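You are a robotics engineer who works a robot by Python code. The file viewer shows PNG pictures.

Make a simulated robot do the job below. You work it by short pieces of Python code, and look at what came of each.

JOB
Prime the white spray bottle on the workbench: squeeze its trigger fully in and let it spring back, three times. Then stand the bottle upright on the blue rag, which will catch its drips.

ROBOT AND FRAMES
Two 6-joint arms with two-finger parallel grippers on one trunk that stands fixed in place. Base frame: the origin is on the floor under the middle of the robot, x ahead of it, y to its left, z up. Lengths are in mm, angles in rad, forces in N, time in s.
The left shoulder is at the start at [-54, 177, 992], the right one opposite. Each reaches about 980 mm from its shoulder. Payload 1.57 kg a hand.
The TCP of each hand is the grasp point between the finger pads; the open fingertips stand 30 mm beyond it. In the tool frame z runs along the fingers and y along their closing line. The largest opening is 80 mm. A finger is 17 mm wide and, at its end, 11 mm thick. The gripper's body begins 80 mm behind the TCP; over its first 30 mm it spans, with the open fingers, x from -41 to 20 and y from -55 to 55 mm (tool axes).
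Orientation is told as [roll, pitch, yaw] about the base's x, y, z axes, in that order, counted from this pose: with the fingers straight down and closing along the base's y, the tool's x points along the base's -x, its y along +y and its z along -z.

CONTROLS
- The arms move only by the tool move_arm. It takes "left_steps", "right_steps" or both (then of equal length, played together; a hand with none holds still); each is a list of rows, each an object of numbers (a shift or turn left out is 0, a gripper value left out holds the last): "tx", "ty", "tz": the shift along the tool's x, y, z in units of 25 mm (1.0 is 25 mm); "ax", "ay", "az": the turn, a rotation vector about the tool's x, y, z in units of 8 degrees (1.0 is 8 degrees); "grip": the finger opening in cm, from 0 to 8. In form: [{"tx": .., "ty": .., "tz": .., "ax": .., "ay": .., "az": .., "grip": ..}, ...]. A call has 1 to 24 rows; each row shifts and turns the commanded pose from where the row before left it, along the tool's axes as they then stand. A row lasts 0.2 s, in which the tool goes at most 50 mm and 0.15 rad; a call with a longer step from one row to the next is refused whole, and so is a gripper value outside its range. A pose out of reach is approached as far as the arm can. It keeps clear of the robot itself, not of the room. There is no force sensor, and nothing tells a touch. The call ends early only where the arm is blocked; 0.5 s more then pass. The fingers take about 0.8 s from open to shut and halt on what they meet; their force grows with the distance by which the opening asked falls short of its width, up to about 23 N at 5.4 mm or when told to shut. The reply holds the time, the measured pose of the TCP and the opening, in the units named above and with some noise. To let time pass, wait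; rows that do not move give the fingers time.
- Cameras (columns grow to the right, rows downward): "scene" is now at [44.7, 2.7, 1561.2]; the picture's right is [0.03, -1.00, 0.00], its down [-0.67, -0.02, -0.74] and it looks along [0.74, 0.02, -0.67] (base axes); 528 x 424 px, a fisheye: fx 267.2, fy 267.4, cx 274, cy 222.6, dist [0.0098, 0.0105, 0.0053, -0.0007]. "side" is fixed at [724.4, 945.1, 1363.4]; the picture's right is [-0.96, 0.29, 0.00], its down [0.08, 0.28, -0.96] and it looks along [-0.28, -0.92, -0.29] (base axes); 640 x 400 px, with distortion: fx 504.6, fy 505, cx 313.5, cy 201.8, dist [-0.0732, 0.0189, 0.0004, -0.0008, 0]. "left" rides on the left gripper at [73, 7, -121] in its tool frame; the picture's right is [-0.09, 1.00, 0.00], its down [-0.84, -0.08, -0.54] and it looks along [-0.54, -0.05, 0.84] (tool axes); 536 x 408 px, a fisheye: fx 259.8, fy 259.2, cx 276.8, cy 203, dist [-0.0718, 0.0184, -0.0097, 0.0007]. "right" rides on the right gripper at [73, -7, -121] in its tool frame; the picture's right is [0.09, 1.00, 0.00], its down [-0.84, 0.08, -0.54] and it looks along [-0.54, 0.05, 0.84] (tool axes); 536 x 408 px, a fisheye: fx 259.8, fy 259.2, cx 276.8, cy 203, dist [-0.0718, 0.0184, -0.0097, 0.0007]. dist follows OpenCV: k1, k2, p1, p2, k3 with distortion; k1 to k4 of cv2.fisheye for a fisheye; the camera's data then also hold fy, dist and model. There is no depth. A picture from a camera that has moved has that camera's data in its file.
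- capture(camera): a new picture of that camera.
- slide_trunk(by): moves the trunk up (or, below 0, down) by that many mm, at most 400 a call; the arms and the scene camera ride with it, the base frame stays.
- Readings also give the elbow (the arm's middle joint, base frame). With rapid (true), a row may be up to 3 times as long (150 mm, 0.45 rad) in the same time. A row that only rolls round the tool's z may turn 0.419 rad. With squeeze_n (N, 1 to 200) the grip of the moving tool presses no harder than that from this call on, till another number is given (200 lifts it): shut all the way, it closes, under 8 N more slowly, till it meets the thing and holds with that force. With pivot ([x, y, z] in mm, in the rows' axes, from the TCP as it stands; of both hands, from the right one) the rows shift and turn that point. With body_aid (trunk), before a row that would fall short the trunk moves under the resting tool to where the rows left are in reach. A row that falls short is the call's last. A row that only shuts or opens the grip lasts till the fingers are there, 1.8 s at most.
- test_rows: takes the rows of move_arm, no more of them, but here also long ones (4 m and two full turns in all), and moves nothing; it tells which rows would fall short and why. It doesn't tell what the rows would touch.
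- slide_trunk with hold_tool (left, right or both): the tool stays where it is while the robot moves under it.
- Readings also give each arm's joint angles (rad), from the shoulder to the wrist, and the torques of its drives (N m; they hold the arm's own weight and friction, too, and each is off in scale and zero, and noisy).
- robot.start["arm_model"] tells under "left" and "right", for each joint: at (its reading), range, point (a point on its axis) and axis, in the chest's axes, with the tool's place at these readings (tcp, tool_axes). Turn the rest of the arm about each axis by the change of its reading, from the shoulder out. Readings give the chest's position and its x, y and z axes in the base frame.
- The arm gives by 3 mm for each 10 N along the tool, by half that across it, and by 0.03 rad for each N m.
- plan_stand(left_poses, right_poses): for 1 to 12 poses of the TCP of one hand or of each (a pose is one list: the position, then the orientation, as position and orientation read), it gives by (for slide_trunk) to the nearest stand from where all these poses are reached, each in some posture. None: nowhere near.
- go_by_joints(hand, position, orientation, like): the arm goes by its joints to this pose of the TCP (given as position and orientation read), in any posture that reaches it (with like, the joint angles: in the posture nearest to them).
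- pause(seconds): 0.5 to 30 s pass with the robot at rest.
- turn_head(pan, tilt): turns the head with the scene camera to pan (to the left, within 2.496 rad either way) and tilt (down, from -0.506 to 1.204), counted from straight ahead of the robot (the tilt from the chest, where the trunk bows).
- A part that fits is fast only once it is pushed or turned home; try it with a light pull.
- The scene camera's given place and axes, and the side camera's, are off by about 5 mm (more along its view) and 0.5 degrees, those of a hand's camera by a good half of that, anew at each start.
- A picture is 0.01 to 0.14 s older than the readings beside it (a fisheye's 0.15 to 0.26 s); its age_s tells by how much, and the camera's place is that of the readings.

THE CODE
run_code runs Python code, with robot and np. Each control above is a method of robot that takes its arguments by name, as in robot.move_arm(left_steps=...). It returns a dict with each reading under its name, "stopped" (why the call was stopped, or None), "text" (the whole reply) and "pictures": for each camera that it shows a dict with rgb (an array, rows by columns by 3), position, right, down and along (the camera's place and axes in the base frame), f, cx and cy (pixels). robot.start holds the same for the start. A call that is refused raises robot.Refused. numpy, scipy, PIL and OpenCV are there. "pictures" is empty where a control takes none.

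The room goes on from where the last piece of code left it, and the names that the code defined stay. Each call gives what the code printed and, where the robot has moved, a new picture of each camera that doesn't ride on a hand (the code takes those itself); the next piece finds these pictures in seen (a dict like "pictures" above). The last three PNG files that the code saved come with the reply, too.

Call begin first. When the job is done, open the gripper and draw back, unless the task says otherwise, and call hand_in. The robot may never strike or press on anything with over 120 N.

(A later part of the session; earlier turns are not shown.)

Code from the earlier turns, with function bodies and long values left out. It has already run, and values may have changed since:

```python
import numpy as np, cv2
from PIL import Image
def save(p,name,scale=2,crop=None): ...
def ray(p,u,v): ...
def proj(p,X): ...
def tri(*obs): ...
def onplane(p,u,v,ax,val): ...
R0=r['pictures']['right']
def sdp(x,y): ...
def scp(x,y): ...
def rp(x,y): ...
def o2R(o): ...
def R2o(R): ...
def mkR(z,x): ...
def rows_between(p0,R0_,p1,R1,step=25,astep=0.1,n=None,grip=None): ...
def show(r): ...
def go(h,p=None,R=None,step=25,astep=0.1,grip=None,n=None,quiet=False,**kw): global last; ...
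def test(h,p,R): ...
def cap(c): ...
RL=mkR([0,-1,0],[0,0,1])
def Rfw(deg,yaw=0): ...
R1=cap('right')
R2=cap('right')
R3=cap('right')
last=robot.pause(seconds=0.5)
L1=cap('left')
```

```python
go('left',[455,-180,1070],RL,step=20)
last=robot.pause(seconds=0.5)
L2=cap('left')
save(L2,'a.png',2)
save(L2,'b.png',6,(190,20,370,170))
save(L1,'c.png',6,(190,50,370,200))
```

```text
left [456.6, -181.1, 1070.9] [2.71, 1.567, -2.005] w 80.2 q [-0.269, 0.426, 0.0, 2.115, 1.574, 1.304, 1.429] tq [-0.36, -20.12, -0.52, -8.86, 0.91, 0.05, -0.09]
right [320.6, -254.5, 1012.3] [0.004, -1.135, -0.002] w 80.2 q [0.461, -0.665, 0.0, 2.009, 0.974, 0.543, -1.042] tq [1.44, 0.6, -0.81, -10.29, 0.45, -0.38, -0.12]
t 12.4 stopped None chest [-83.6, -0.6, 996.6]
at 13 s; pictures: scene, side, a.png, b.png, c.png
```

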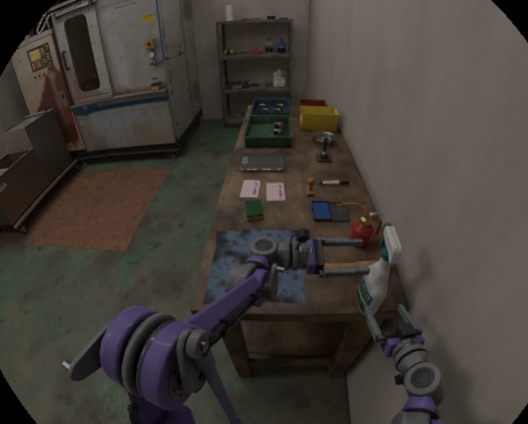

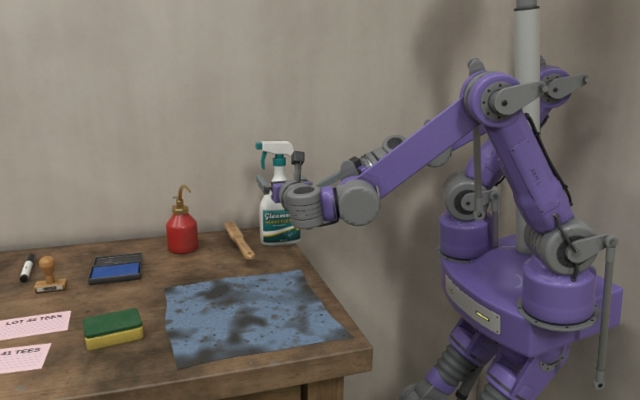

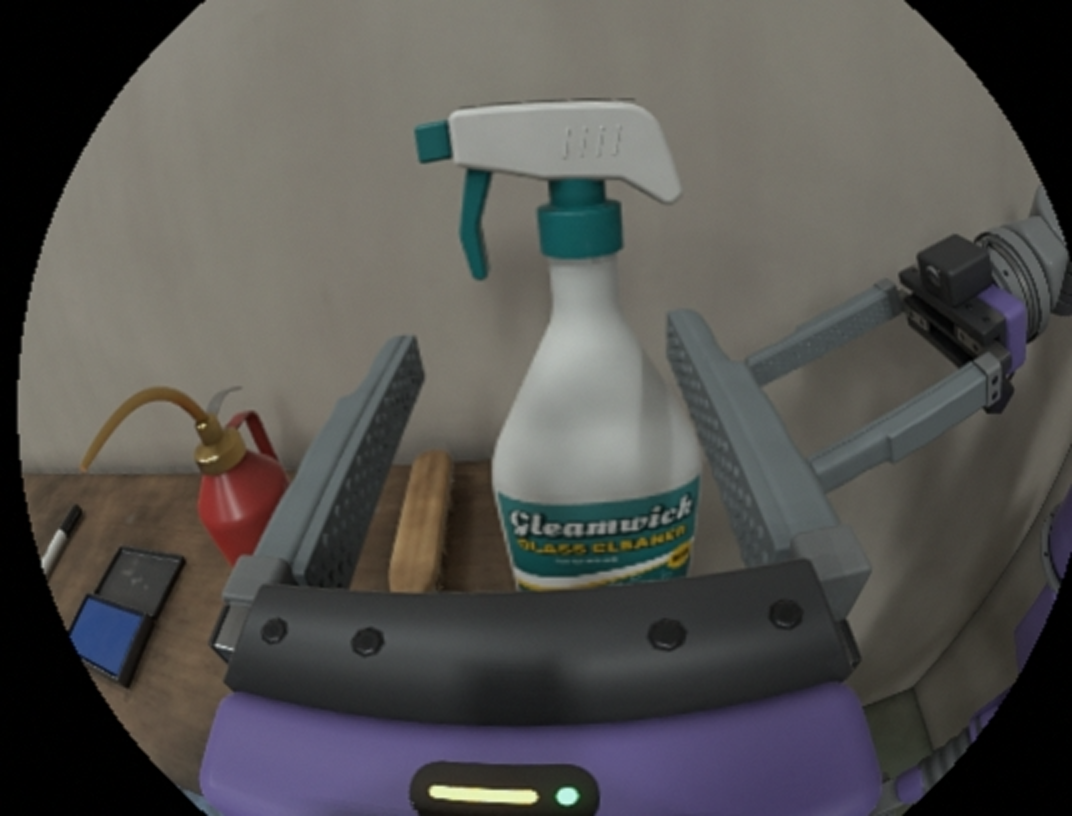

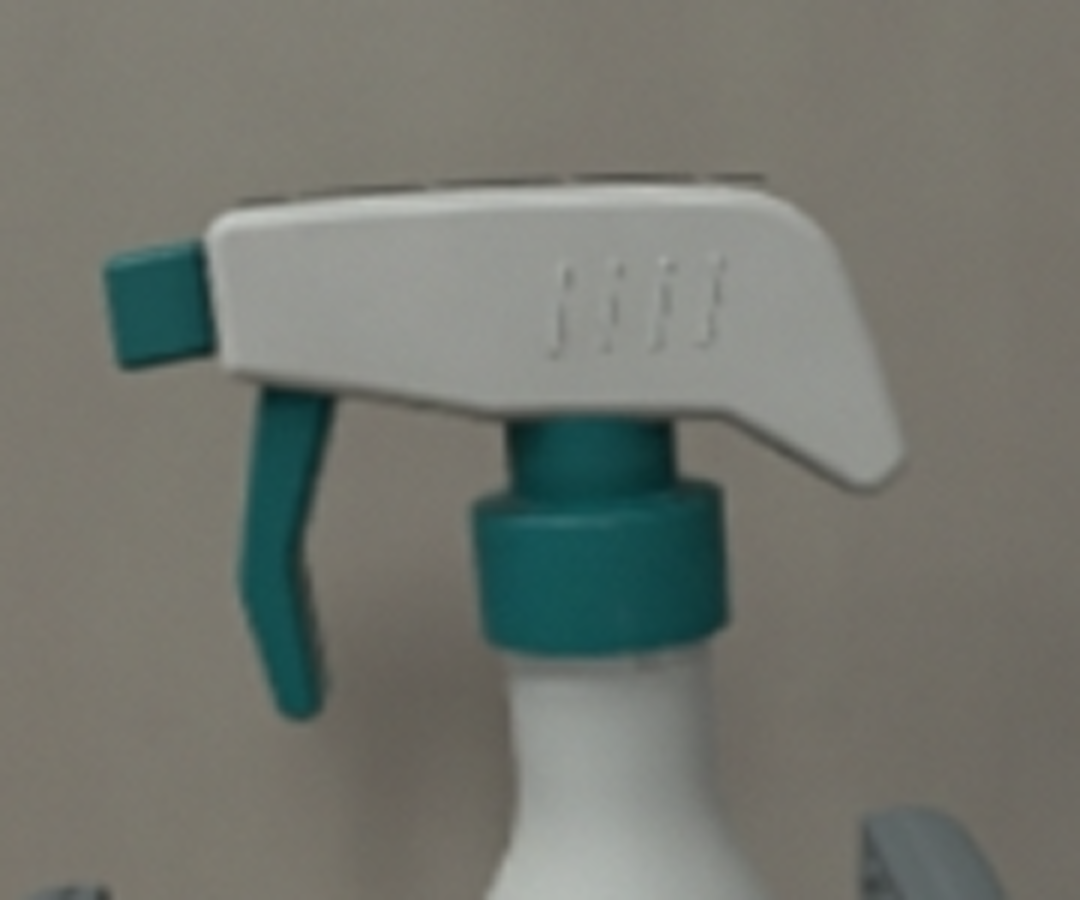

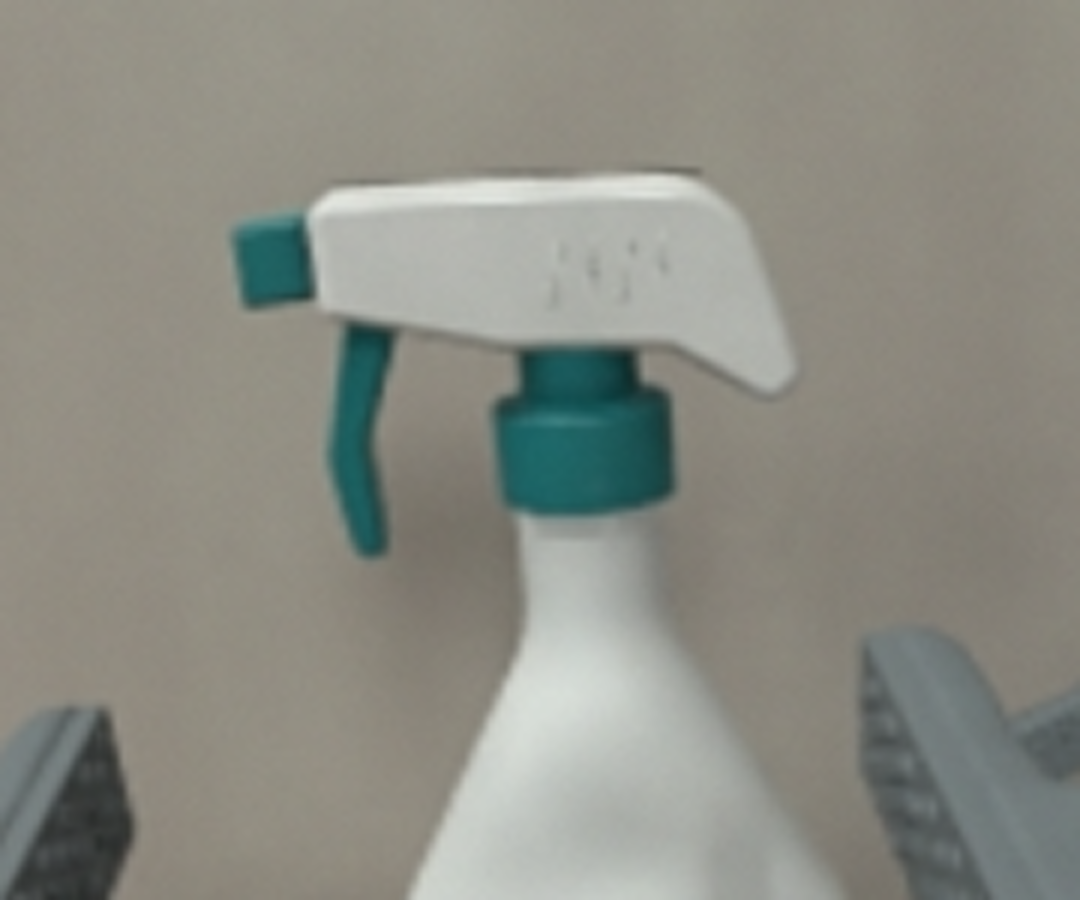

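```python
def P(p,x,y,s=2,o=(0,0)): return (p,o[0]+(x+.5)/s-.5,o[1]+(y+.5)/s-.5)
a=lambda x,y:P(L2,x,y,6,(190,20)); b=lambda x,y:P(L1,x,y,6,(190,50))
print('seam front',tri(a(240,203),b(335,183),P(R0,556,522),P(R1,546,479)))
print('seam rear',tri(a(765,178),b(700,170),P(R0,571,388),P(R1,558,351),P(R2,524,499)))
print('collar bottom centre',tri(a(608,628),b(590,492),P(R3,526,512)))
print('trigger tip',tri(a(302,712),b(371,550)))
print('tail',tri(a(875,478),b(775,388),P(R0,572,313),P(R1,561,292),P(R2,529,428)))
def rect(p,ax,val,r0,r1,s=4,name=None,grid=10):
    # view on plane coordinate[ax]=val ; r0 = (from,to) horizontal coordinate, r1 = (top,bottom) vertical
    axs=[i for i in range(3) if i!=ax]
    W=int(abs(r0[1]-r0[0])*s);H=int(abs(r1[1]-r1[0])*s)
    u=np.linspace(r0[0],r0[1],W);v=np.linspace(r1[0],r1[1],H);U,V=np.meshgrid(u,v)
    X=np.zeros((H*W,3));X[:,ax]=val;X[:,axs[0]]=U.ravel();X[:,axs[1]]=V.ravel()
    q=proj(p,X).reshape(H,W,2).astype(np.float32)
    im=cv2.remap(np.ascontiguousarray(p['rgb']),q[...,0],q[...,1],cv2.INTER_CUBIC)
    if grid:
        ov=im.copy()
        for g in np.arange(np.ceil(min(r0)/grid)*grid,max(r0),grid):
            x=int(round((g-r0[0])/(r0[1]-r0[0])*(W-1)));cv2.line(ov,(x,0),(x,H),(255,255,0),1)
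            if g%(2*grid)==0: cv2.putText(im,str(int(g)),(x-14,12),0,0.45,(255,0,0),1);cv2.putText(ov,str(int(g)),(x-14,12),0,0.45,(255,0,0),1)
        for g in np.arange(np.ceil(min(r1)/grid)*grid,max(r1),grid):
            y=int(round((g-r1[0])/(r1[1]-r1[0])*(H-1)));cv2.line(ov,(0,y),(W,y),(255,255,0),1)
            if g%(2*grid)==0: cv2.putText(im,str(int(g)),(0,y+4),0,0.45,(255,0,0),1);cv2.putText(ov,str(int(g)),(0,y+4),0,0.45,(255,0,0),1)
        im=cv2.addWeighted(im,0.7,ov,0.3,0)
    if name: Image.fromarray(im).save(name)
    return im
rect(L2,1,-257,(520,380),(1165,1040),7,'a.png')
rect(L1,1,-257,(540,350),(1165,860),3.2,'b.png')
rect(R3,0,437,(-170,-340),(1165,860),3.2,'c.png');
```

```text
seam front (array([ 482. , -258. , 1149.9]), [3.0, 3.4, 4.2, 1.8])
seam rear (array([ 415.2, -259.6, 1146. ]), [4.2, 4.9, 3.1, 1.4, 4.7])
collar bottom centre (array([ 443.4, -257.9, 1088.7]), [1.8, 0.4, 1.4])
trigger tip (array([ 485.8, -259.9, 1079.7]), [1.1, 1.1])
tail (array([ 403.5, -259.6, 1104.2]), [3.7, 4.6, 3.6, 1.0, 4.3])
at 13 s; pictures: a.png, b.png, c.png
```

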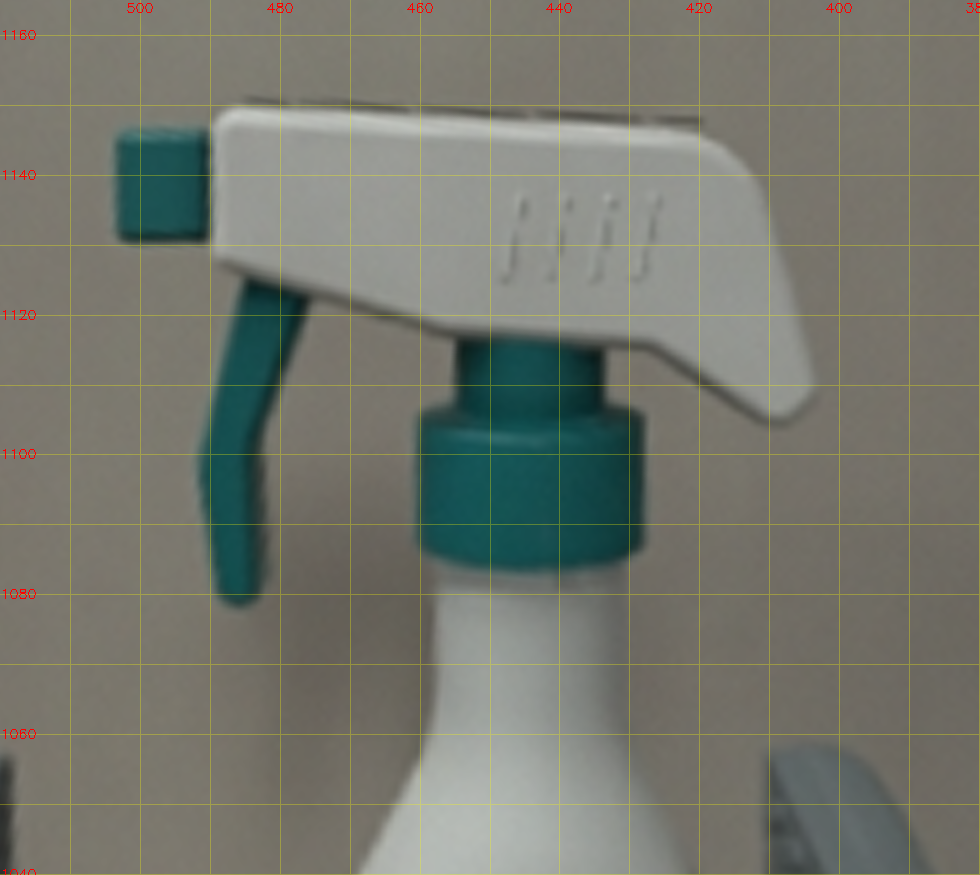

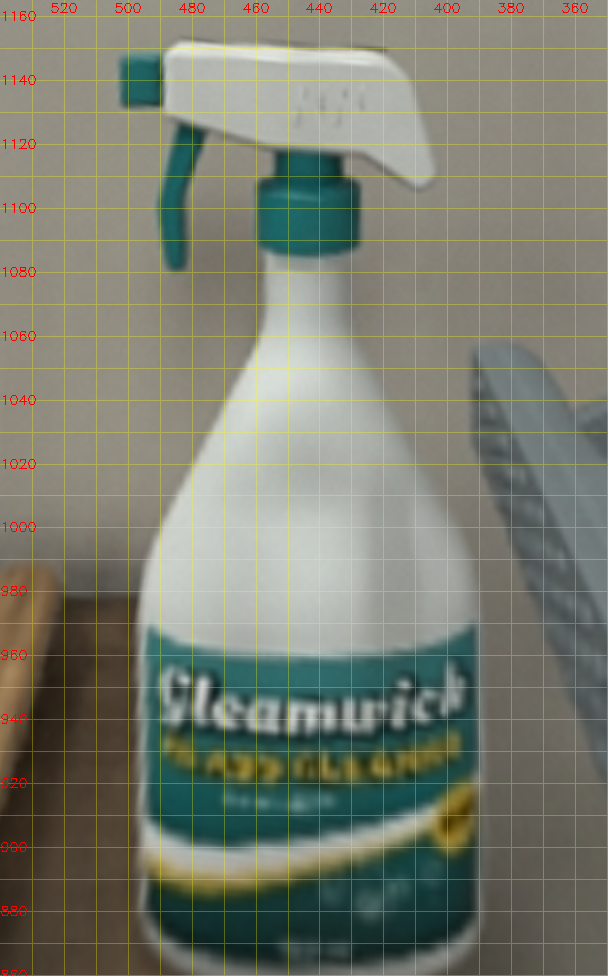

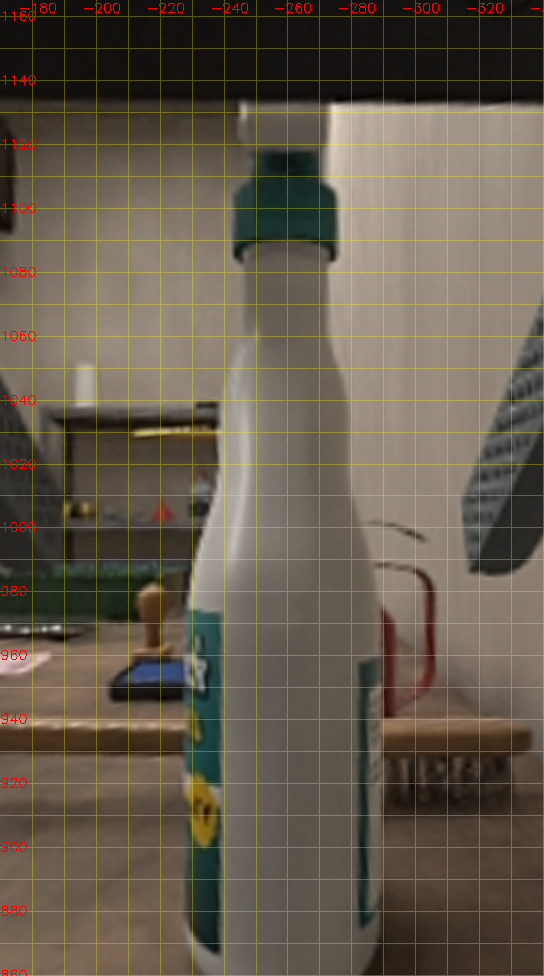

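```python
def pose(h,r=None):
    r=r or last
    return np.array(r[h+'_position']),o2R(r[h+'_orientation'])
def overlay(p,h,w,name,s=4,crop=(150,120,400,260),extra=()):
    t,R=pose(h)
    x0,y0,x1,y1=crop
    im=cv2.resize(np.ascontiguousarray(p['rgb'][y0:y1,x0:x1]),None,fx=s,fy=s,interpolation=cv2.INTER_CUBIC)
    def px(X): return [tuple(int(round(c)) for c in ((q-[x0,y0]+.5)*s-.5)) for q in proj(p,X)]
    for sg in(-1,1):
        pts=np.array([[8.5,sg*w/2,-30],[8.5,sg*w/2,30],[-8.5,sg*w/2,30],[-8.5,sg*w/2,-30]])@R.T+t
        q=px(pts)
        for i in range(3): cv2.line(im,q[i],q[i+1],(255,0,0),1)
    for X in [t,*extra]: cv2.circle(im,px(X)[0],3,(255,255,0),-1)
    Image.fromarray(im).save(name)
overlay(L2,'left',80.2,'a.png');overlay(R3,'right',80.2,'b.png')
rect(R1,2,1148,(370,520),(-220,-300),7,'c.png');
```

```text
at 13 s; pictures: a.png, b.png, c.png
```

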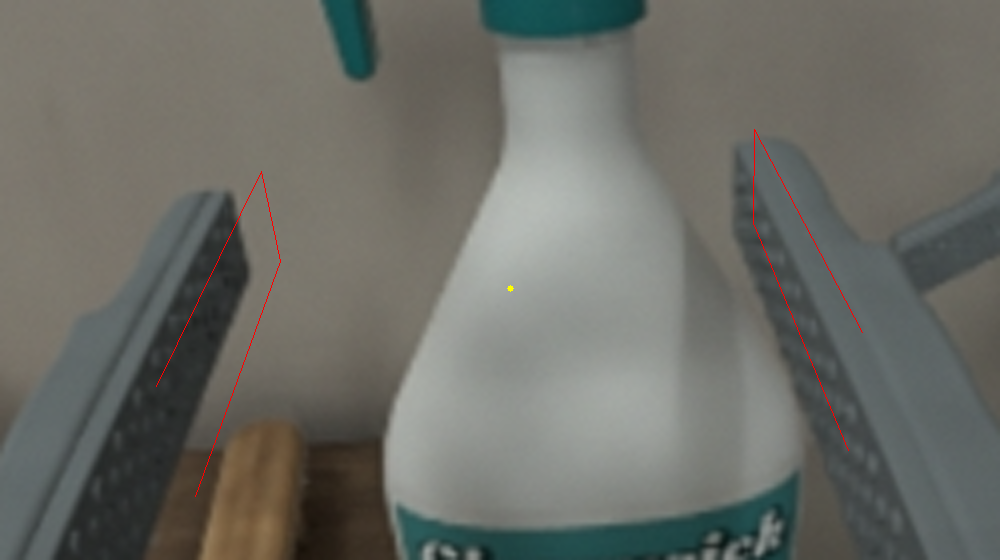

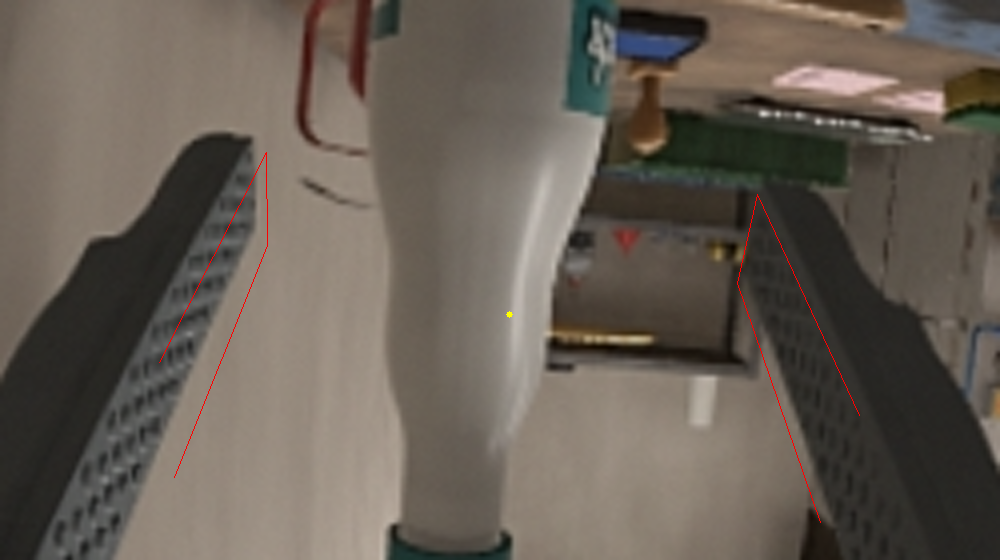

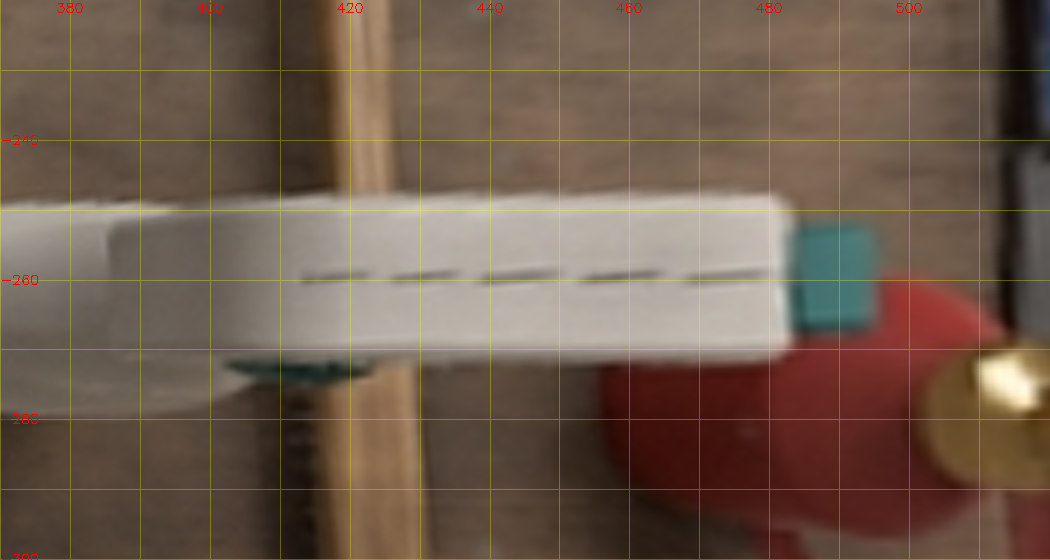

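```python
OFF={'left':(-6.3,3.7),'right':(-2,-3.4)}
def fix(p,h):
    q=dict(p);k=168/259.8
    q['position']=p['position']-OFF[h][0]*k*p['right']-OFF[h][1]*k*p['down'];return q
def capf(h): return fix(cap(h),h)
L1f,L2f=fix(L1,'left'),fix(L2,'left');R0f,R1f,R2f,R3f=[fix(p,'right') for p in(R0,R1,R2,R3)]
a=lambda x,y:P(L2f,x,y,6,(190,20)); b=lambda x,y:P(L1f,x,y,6,(190,50))
print('seam front',tri(a(240,203),b(335,183),P(R0f,556,522),P(R1f,546,479)))
print('seam rear',tri(a(765,178),b(700,170),P(R0f,571,388),P(R1f,558,351),P(R2f,524,499)))
print('collar bottom centre',tri(a(608,628),b(590,492),P(R3f,526,512)))
print('trigger tip',tri(a(302,712),b(371,550)))
go('left',[452,-150,1090],RL,quiet=True)
RG=Rfw(25,0.5)
go('right',[350,-258,990],RG,step=12)
last=robot.pause(seconds=0.5)
R4=capf('right')
save(R4,'a.png',2)
rect(R4,0,432,(-190,-330),(1060,860),5,'b.png');
```

```text
seam front (array([ 479., -257., 1153.]), [1.5, 1.9, 2.3, 1.0])
seam rear (array([ 413.6, -258.1, 1149.1]), [1.6, 2.6, 1.3, 0.7, 3.6])
collar bottom centre (array([ 439.4, -256.7, 1090.5]), [1.3, 0.9, 0.4])
trigger tip (array([ 481.6, -261.2, 1081.3]), [1.1, 1.1])
left [453.9, -149.6, 1088.6] [2.454, 1.567, -2.26] w 80.2 q [-0.211, 0.367, 0.0, 2.073, 1.573, 1.36, 1.429] tq [-0.47, -18.59, -0.31, -8.77, 1.09, 0.19, 0.0]
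right [349.8, -255.5, 990.9] [0.004, -1.136, 0.006] w 80.2 q [0.405, -0.438, 0.0, 2.22, 0.93, 0.501, -0.991] tq [0.99, -2.7, -0.76, -9.33, 0.23, -0.54, -0.04]
t 14.9 stopped None chest [-83.4, -0.5, 996.6]
at 15 s; pictures: scene, side, a.png, b.png
```

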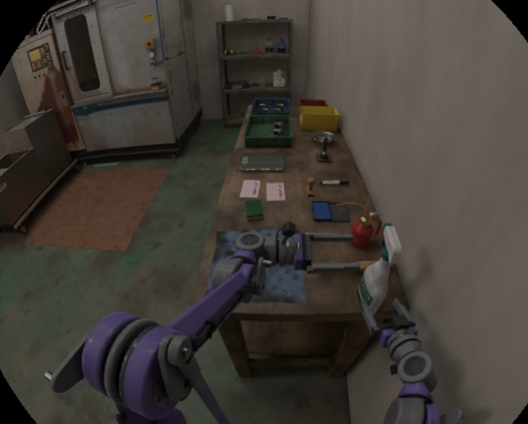

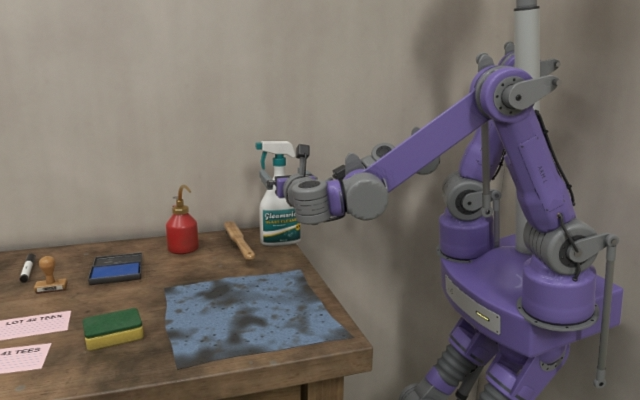

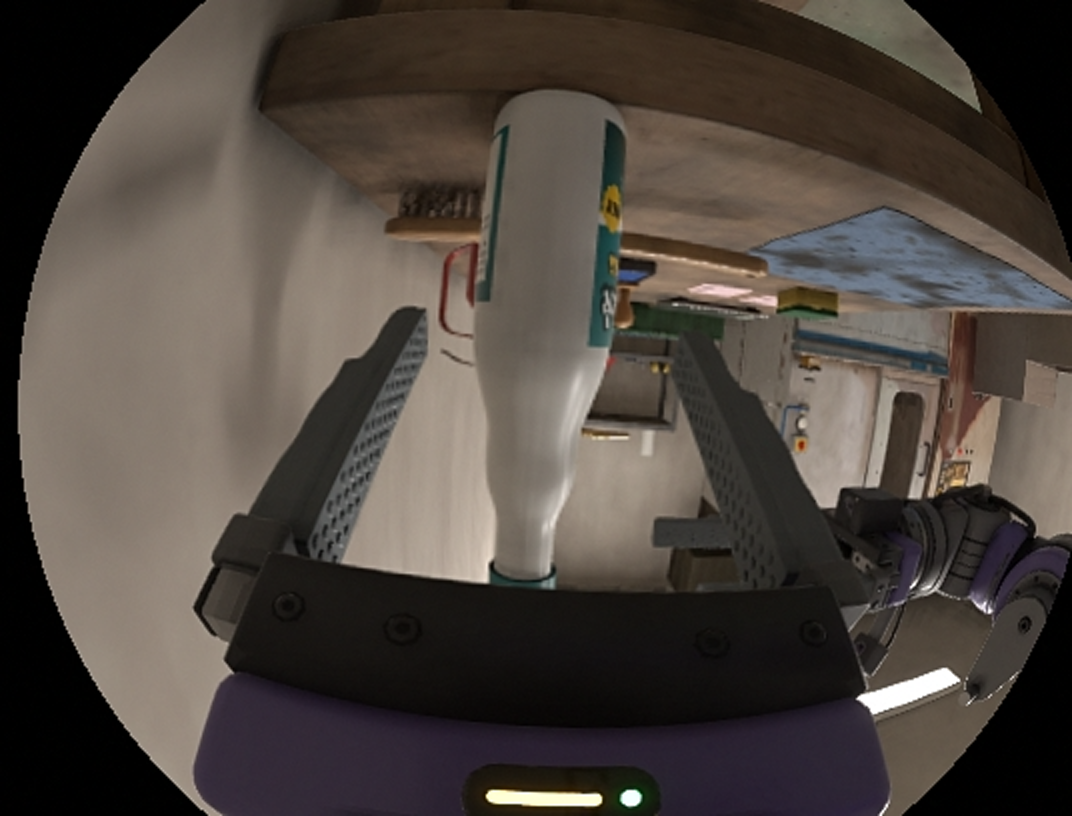

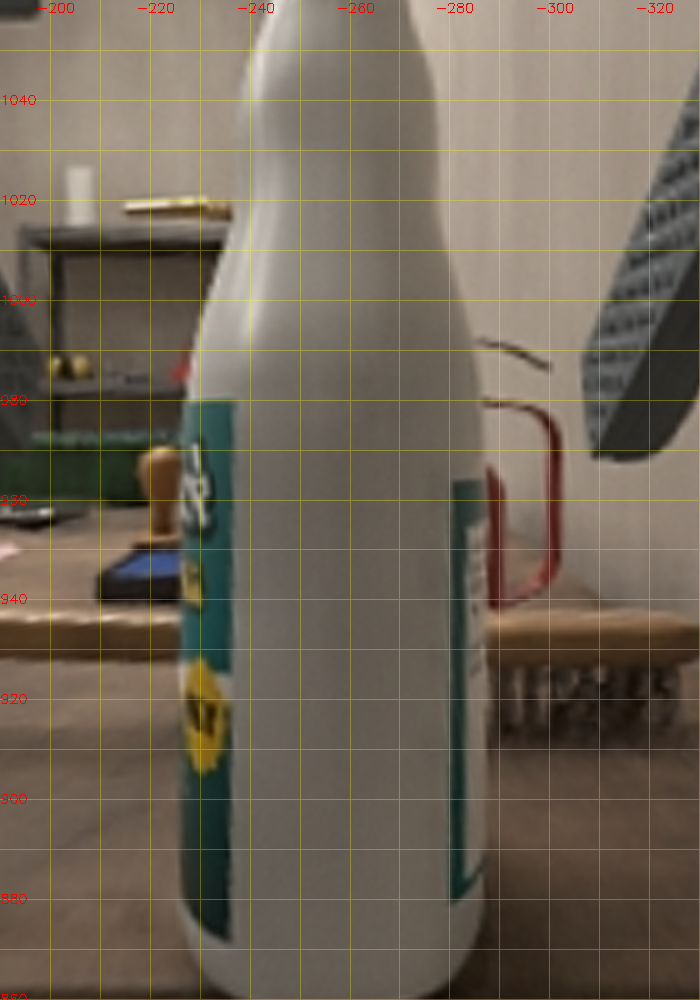

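```python
go('right',[400,-259,972],RG,step=8)
go('right',[439,-259,958],RG,step=8)
last=robot.pause(seconds=0.5);show(last)
R5=capf('right');L3=capf('left')
save(R5,'a.png',2);save(L3,'b.png',2)
rect(R5,0,435,(-200,-315),(1010,900),7,'c.png');
```

```text
left [453.7, -149.5, 1088.7] [2.529, 1.567, -2.184] w 80.2 q [-0.211, 0.367, 0.0, 2.073, 1.573, 1.36, 1.429] tq [-0.57, -18.59, 0.01, -9.19, 0.97, 0.24, -0.08]
right [400.4, -258.7, 972.1] [0.004, -1.136, 0.006] w 80.2 q [0.333, -0.183, 0.0, 2.381, 0.841, 0.449, -0.892] tq [1.13, -5.88, -0.91, -8.33, 0.17, -0.65, -0.03]
t 17.2 stopped None chest [-83.5, -0.5, 996.6]
left [453.5, -149.4, 1088.8] [2.617, 1.566, -2.099] w 80.2 q [-0.211, 0.367, 0.0, 2.073, 1.573, 1.361, 1.429] tq [-0.52, -18.42, -0.23, -9.07, 0.99, 0.15, -0.13]
right [439.6, -258.1, 958.0] [0.008, -1.136, 0.005] w 80.2 q [0.286, -0.021, 0.0, 2.449, 0.77, 0.414, -0.813] tq [1.61, -7.9, -0.86, -7.08, 0.11, -0.6, -0.06]
t 18.8 stopped None chest [-83.7, -0.4, 996.6]
left [453.5, -149.4, 1088.8] [2.634, 1.566, -2.08] w 80.2 q [-0.211, 0.368, 0.0, 2.073, 1.573, 1.361, 1.429] tq [-0.61, -19.0, -0.29, -9.22, 1.01, 0.09, -0.09]
right [439.5, -258.0, 957.7] [0.005, -1.136, 0.006] w 80.2 q [0.286, -0.021, 0.0, 2.45, 0.77, 0.414, -0.813] tq [1.57, -8.45, -0.85, -7.63, 0.17, -0.67, -0.08]
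t 19.3 stopped None chest [-83.7, -0.4, 996.5]
at 19 s; pictures: scene, side, a.png, b.png, c.png
```

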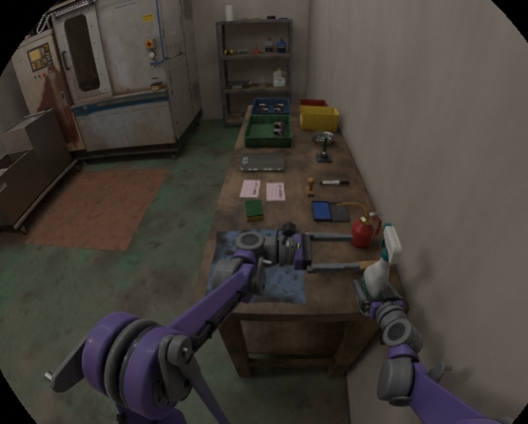

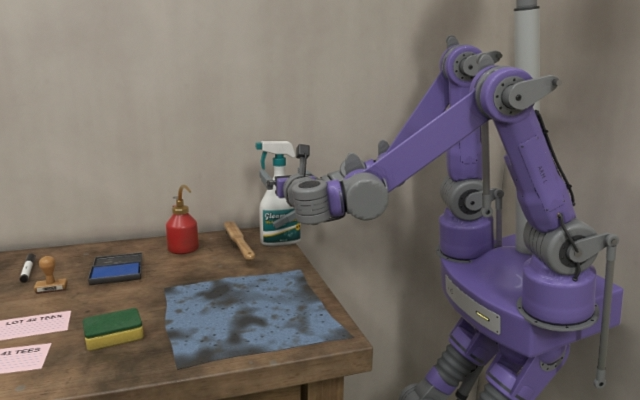

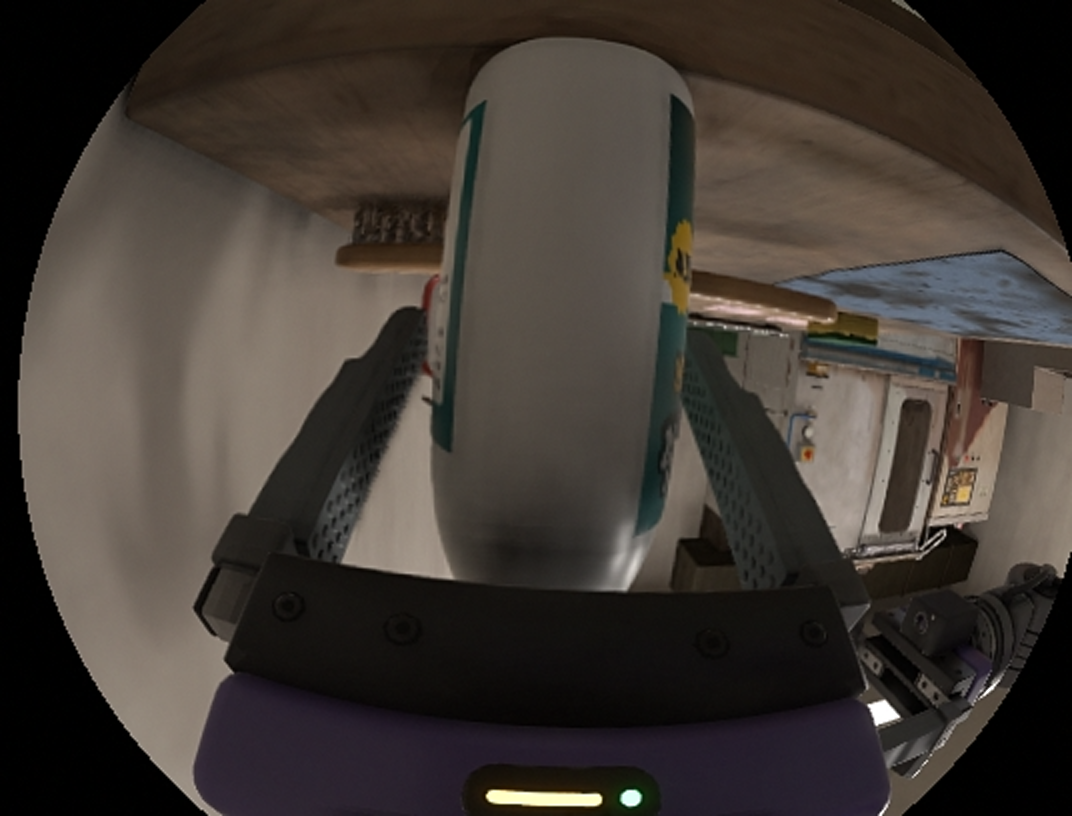

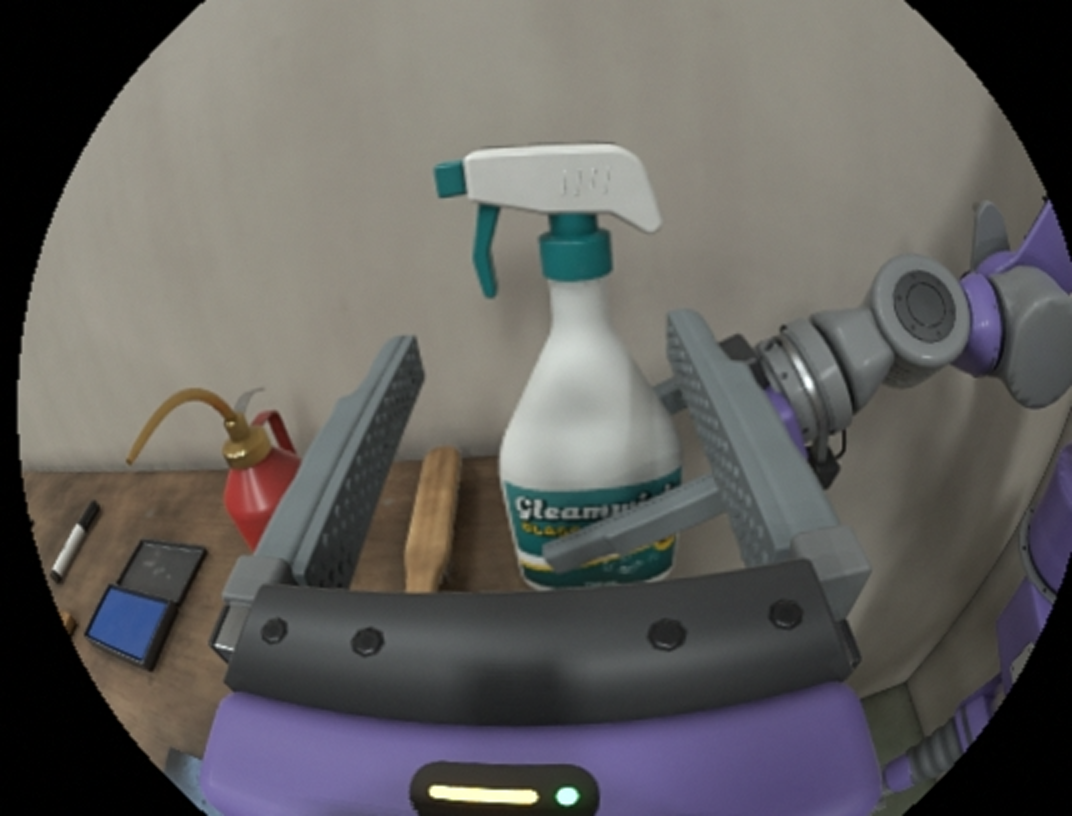

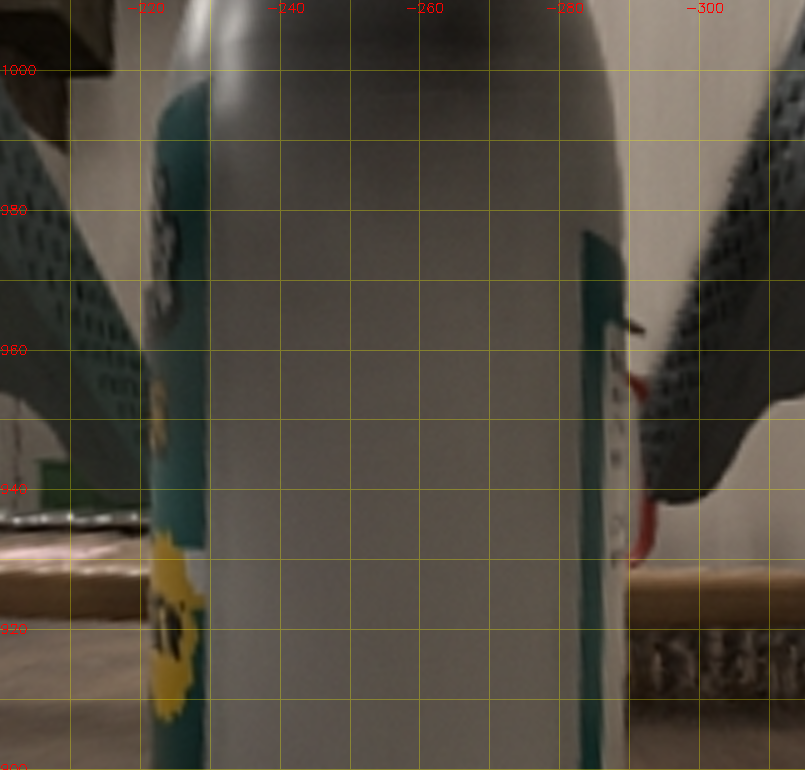

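```python
go('right',[439,-256.8,958],RG,quiet=True)
go('right',grip=6.6,n=3)
go('right',grip=0,n=1,squeeze_n=7)
go('right',grip=0,n=3,squeeze_n=200)
last=robot.pause(seconds=0.5);show(last)
R6=capf('right');L4=capf('left')
save(R6,'a.png',2);save(L4,'b.png',2)
rect(L4,1,-257,(520,380),(1165,1040),7,'c.png');
```

```text
left [453.5, -149.5, 1088.7] [2.618, 1.568, -2.095] w 80.2 q [-0.211, 0.368, 0.0, 2.073, 1.573, 1.361, 1.429] tq [-0.6, -18.86, -0.49, -9.2, 1.01, 0.12, -0.02]
right [438.4, -255.7, 957.1] [0.005, -1.137, 0.008] w 65.8 q [0.279, -0.023, 0.0, 2.45, 0.756, 0.408, -0.798] tq [1.56, -8.29, -0.8, -7.67, 0.18, -0.67, -0.09]
t 21.0 stopped None chest [-83.7, -0.4, 996.6]
left [453.5, -149.7, 1088.7] [2.582, 1.569, -2.132] w 80.2 q [-0.211, 0.368, 0.0, 2.073, 1.573, 1.361, 1.429] tq [-0.54, -18.87, -0.52, -9.14, 0.98, 0.1, -0.06]
right [438.4, -256.0, 957.2] [0.002, -1.135, 0.008] w 56.2 q [0.278, -0.023, 0.0, 2.45, 0.752, 0.407, -0.798] tq [0.17, -8.56, -0.68, -7.29, 0.3, -0.24, -0.03]
t 22.4 stopped None chest [-83.7, -0.6, 996.6]
left [453.5, -149.5, 1088.7] [2.609, 1.568, -2.106] w 80.2 q [-0.211, 0.368, 0.0, 2.073, 1.573, 1.361, 1.429] tq [-0.65, -18.75, -0.45, -9.28, 0.95, 0.11, -0.08]
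right [438.4, -256.1, 957.2] [0.004, -1.138, 0.005] w 56.1 q [0.279, -0.023, 0.0, 2.45, 0.757, 0.408, -0.799] tq [1.27, -8.55, -0.88, -7.59, 0.16, -0.53, -0.09]
t 23.1 stopped None chest [-83.7, -0.5, 996.5]
left [453.5, -149.6, 1088.7] [2.604, 1.568, -2.112] w 80.2 q [-0.211, 0.368, 0.0, 2.073, 1.573, 1.361, 1.429] tq [-0.78, -19.04, -0.47, -9.15, 0.94, 0.15, -0.05]
right [438.3, -256.1, 957.2] [0.003, -1.137, 0.008] w 56.1 q [0.279, -0.023, 0.0, 2.452, 0.759, 0.407, -0.801] tq [1.09, -7.86, -0.8, -7.37, 0.24, -0.77, -0.11]
t 23.6 stopped None chest [-83.7, -0.5, 996.5]
at 24 s; pictures: scene, side, a.png, b.png, c.png
```

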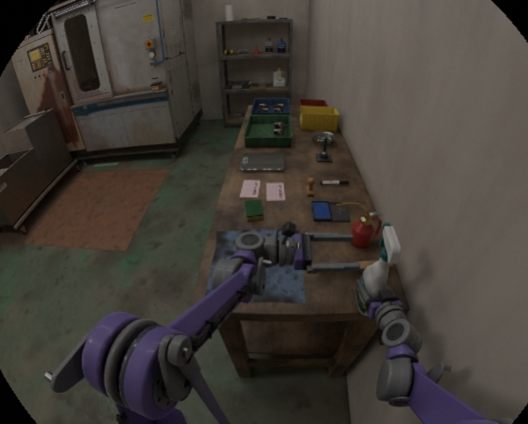

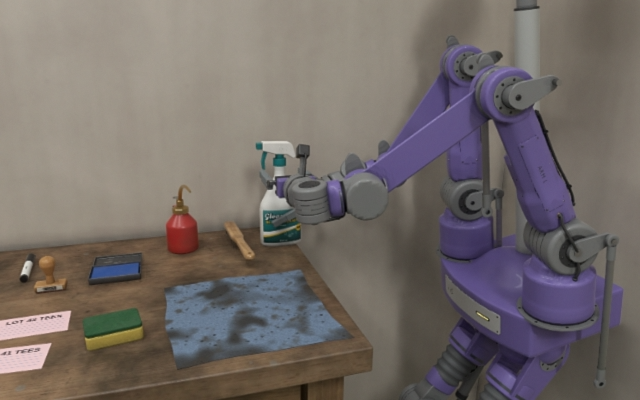

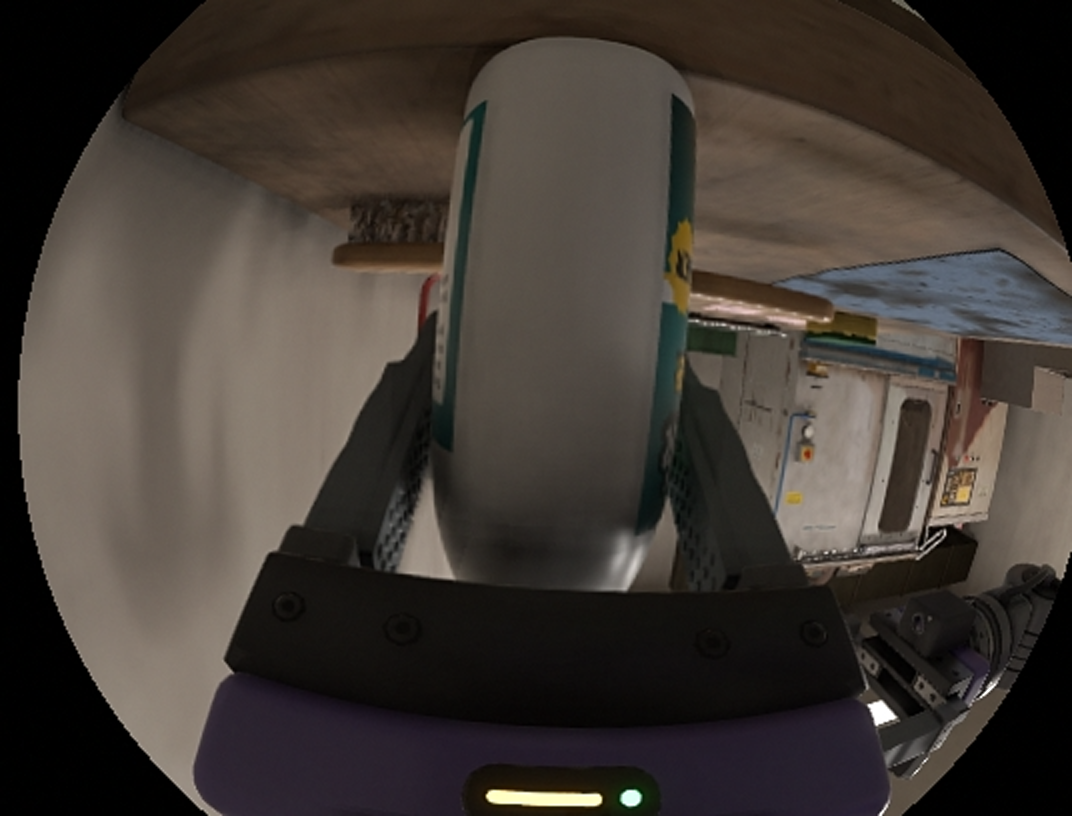

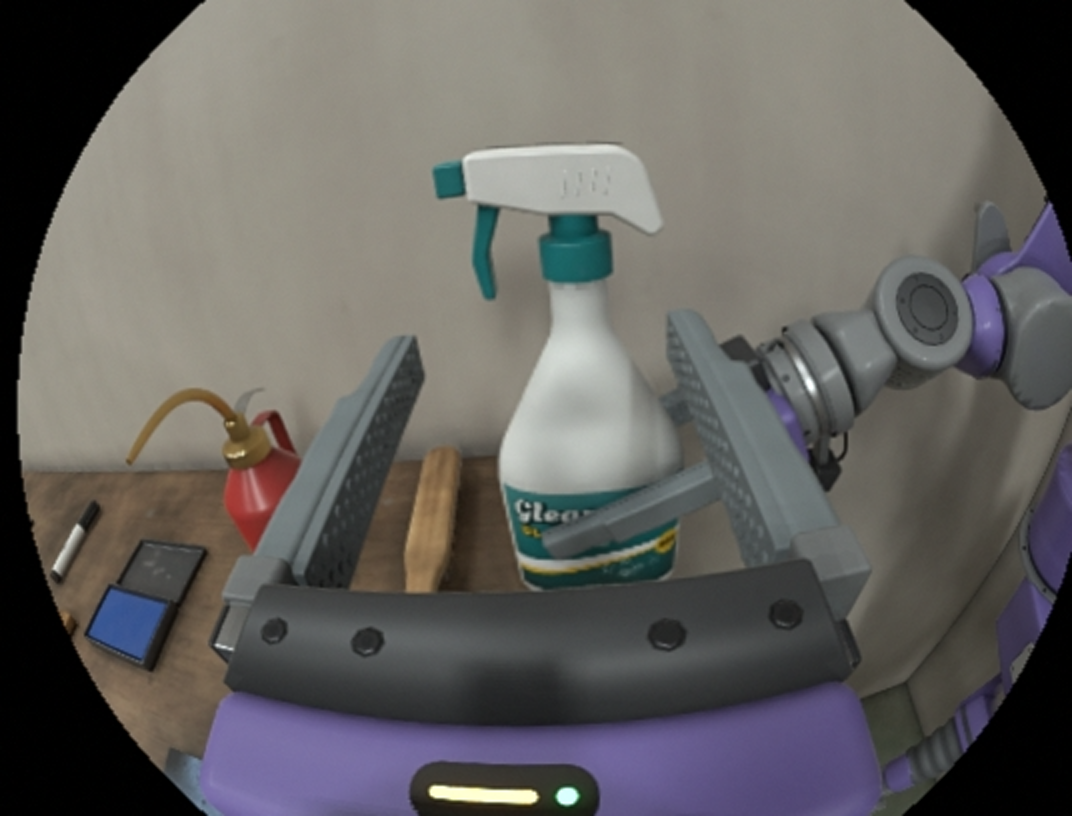

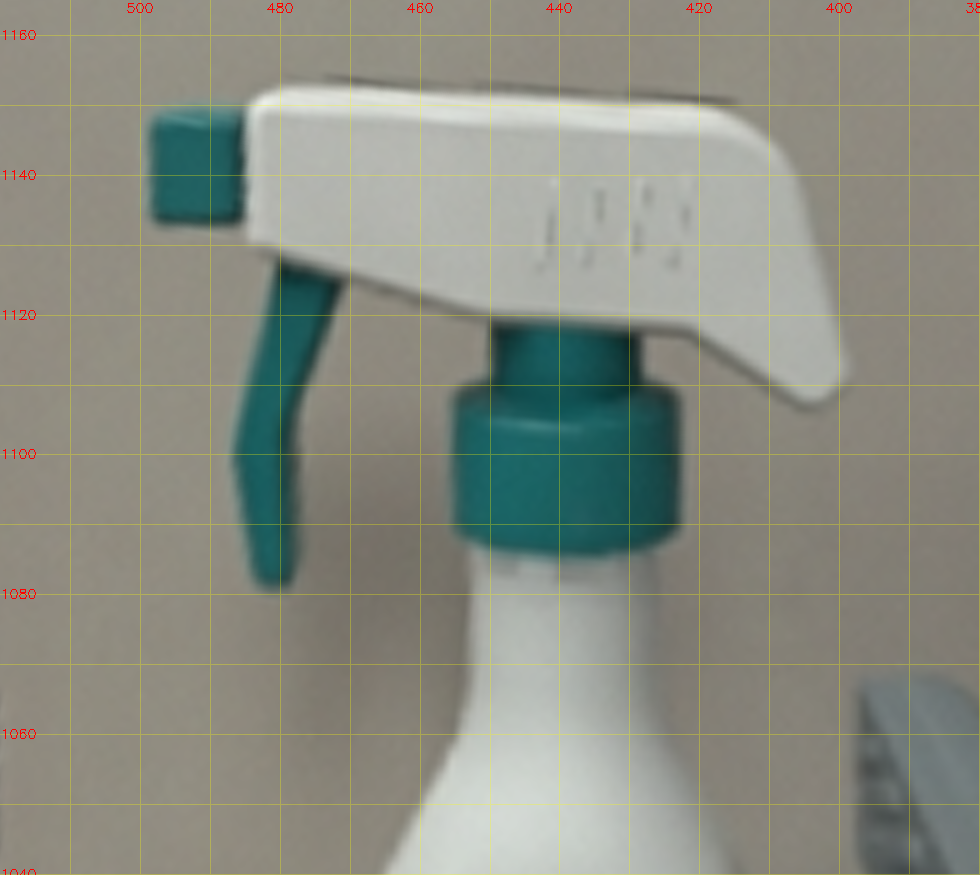

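```python
go('left',[454,-205,1091],RL,step=10)
last=robot.pause(seconds=0.5)
L5=capf('left')
save(L5,'a.png',2)
rect(L5,1,-256,(520,380),(1165,1040),7,'b.png');
print(pose('left')[1].round(3))
```

```text
left [454.5, -205.5, 1090.3] [2.601, 1.567, -2.116] w 80.2 q [-0.319, 0.407, 0.0, 2.049, 1.573, 1.253, 1.429] tq [-1.04, -20.46, -0.29, -9.3, 0.96, 0.03, -0.04]
right [438.4, -256.1, 957.2] [0.003, -1.137, 0.008] w 56.1 q [0.279, -0.023, 0.0, 2.452, 0.757, 0.407, -0.801] tq [1.34, -8.73, -0.79, -7.93, 0.12, -0.26, -0.08]
t 25.3 stopped None chest [-83.7, -0.5, 996.6]
[[ 0.002 -1.     0.   ]
 [ 0.003 -0.    -1.   ]
 [ 1.     0.002  0.003]]
at 26 s; pictures: scene, side, a.png, b.png
```

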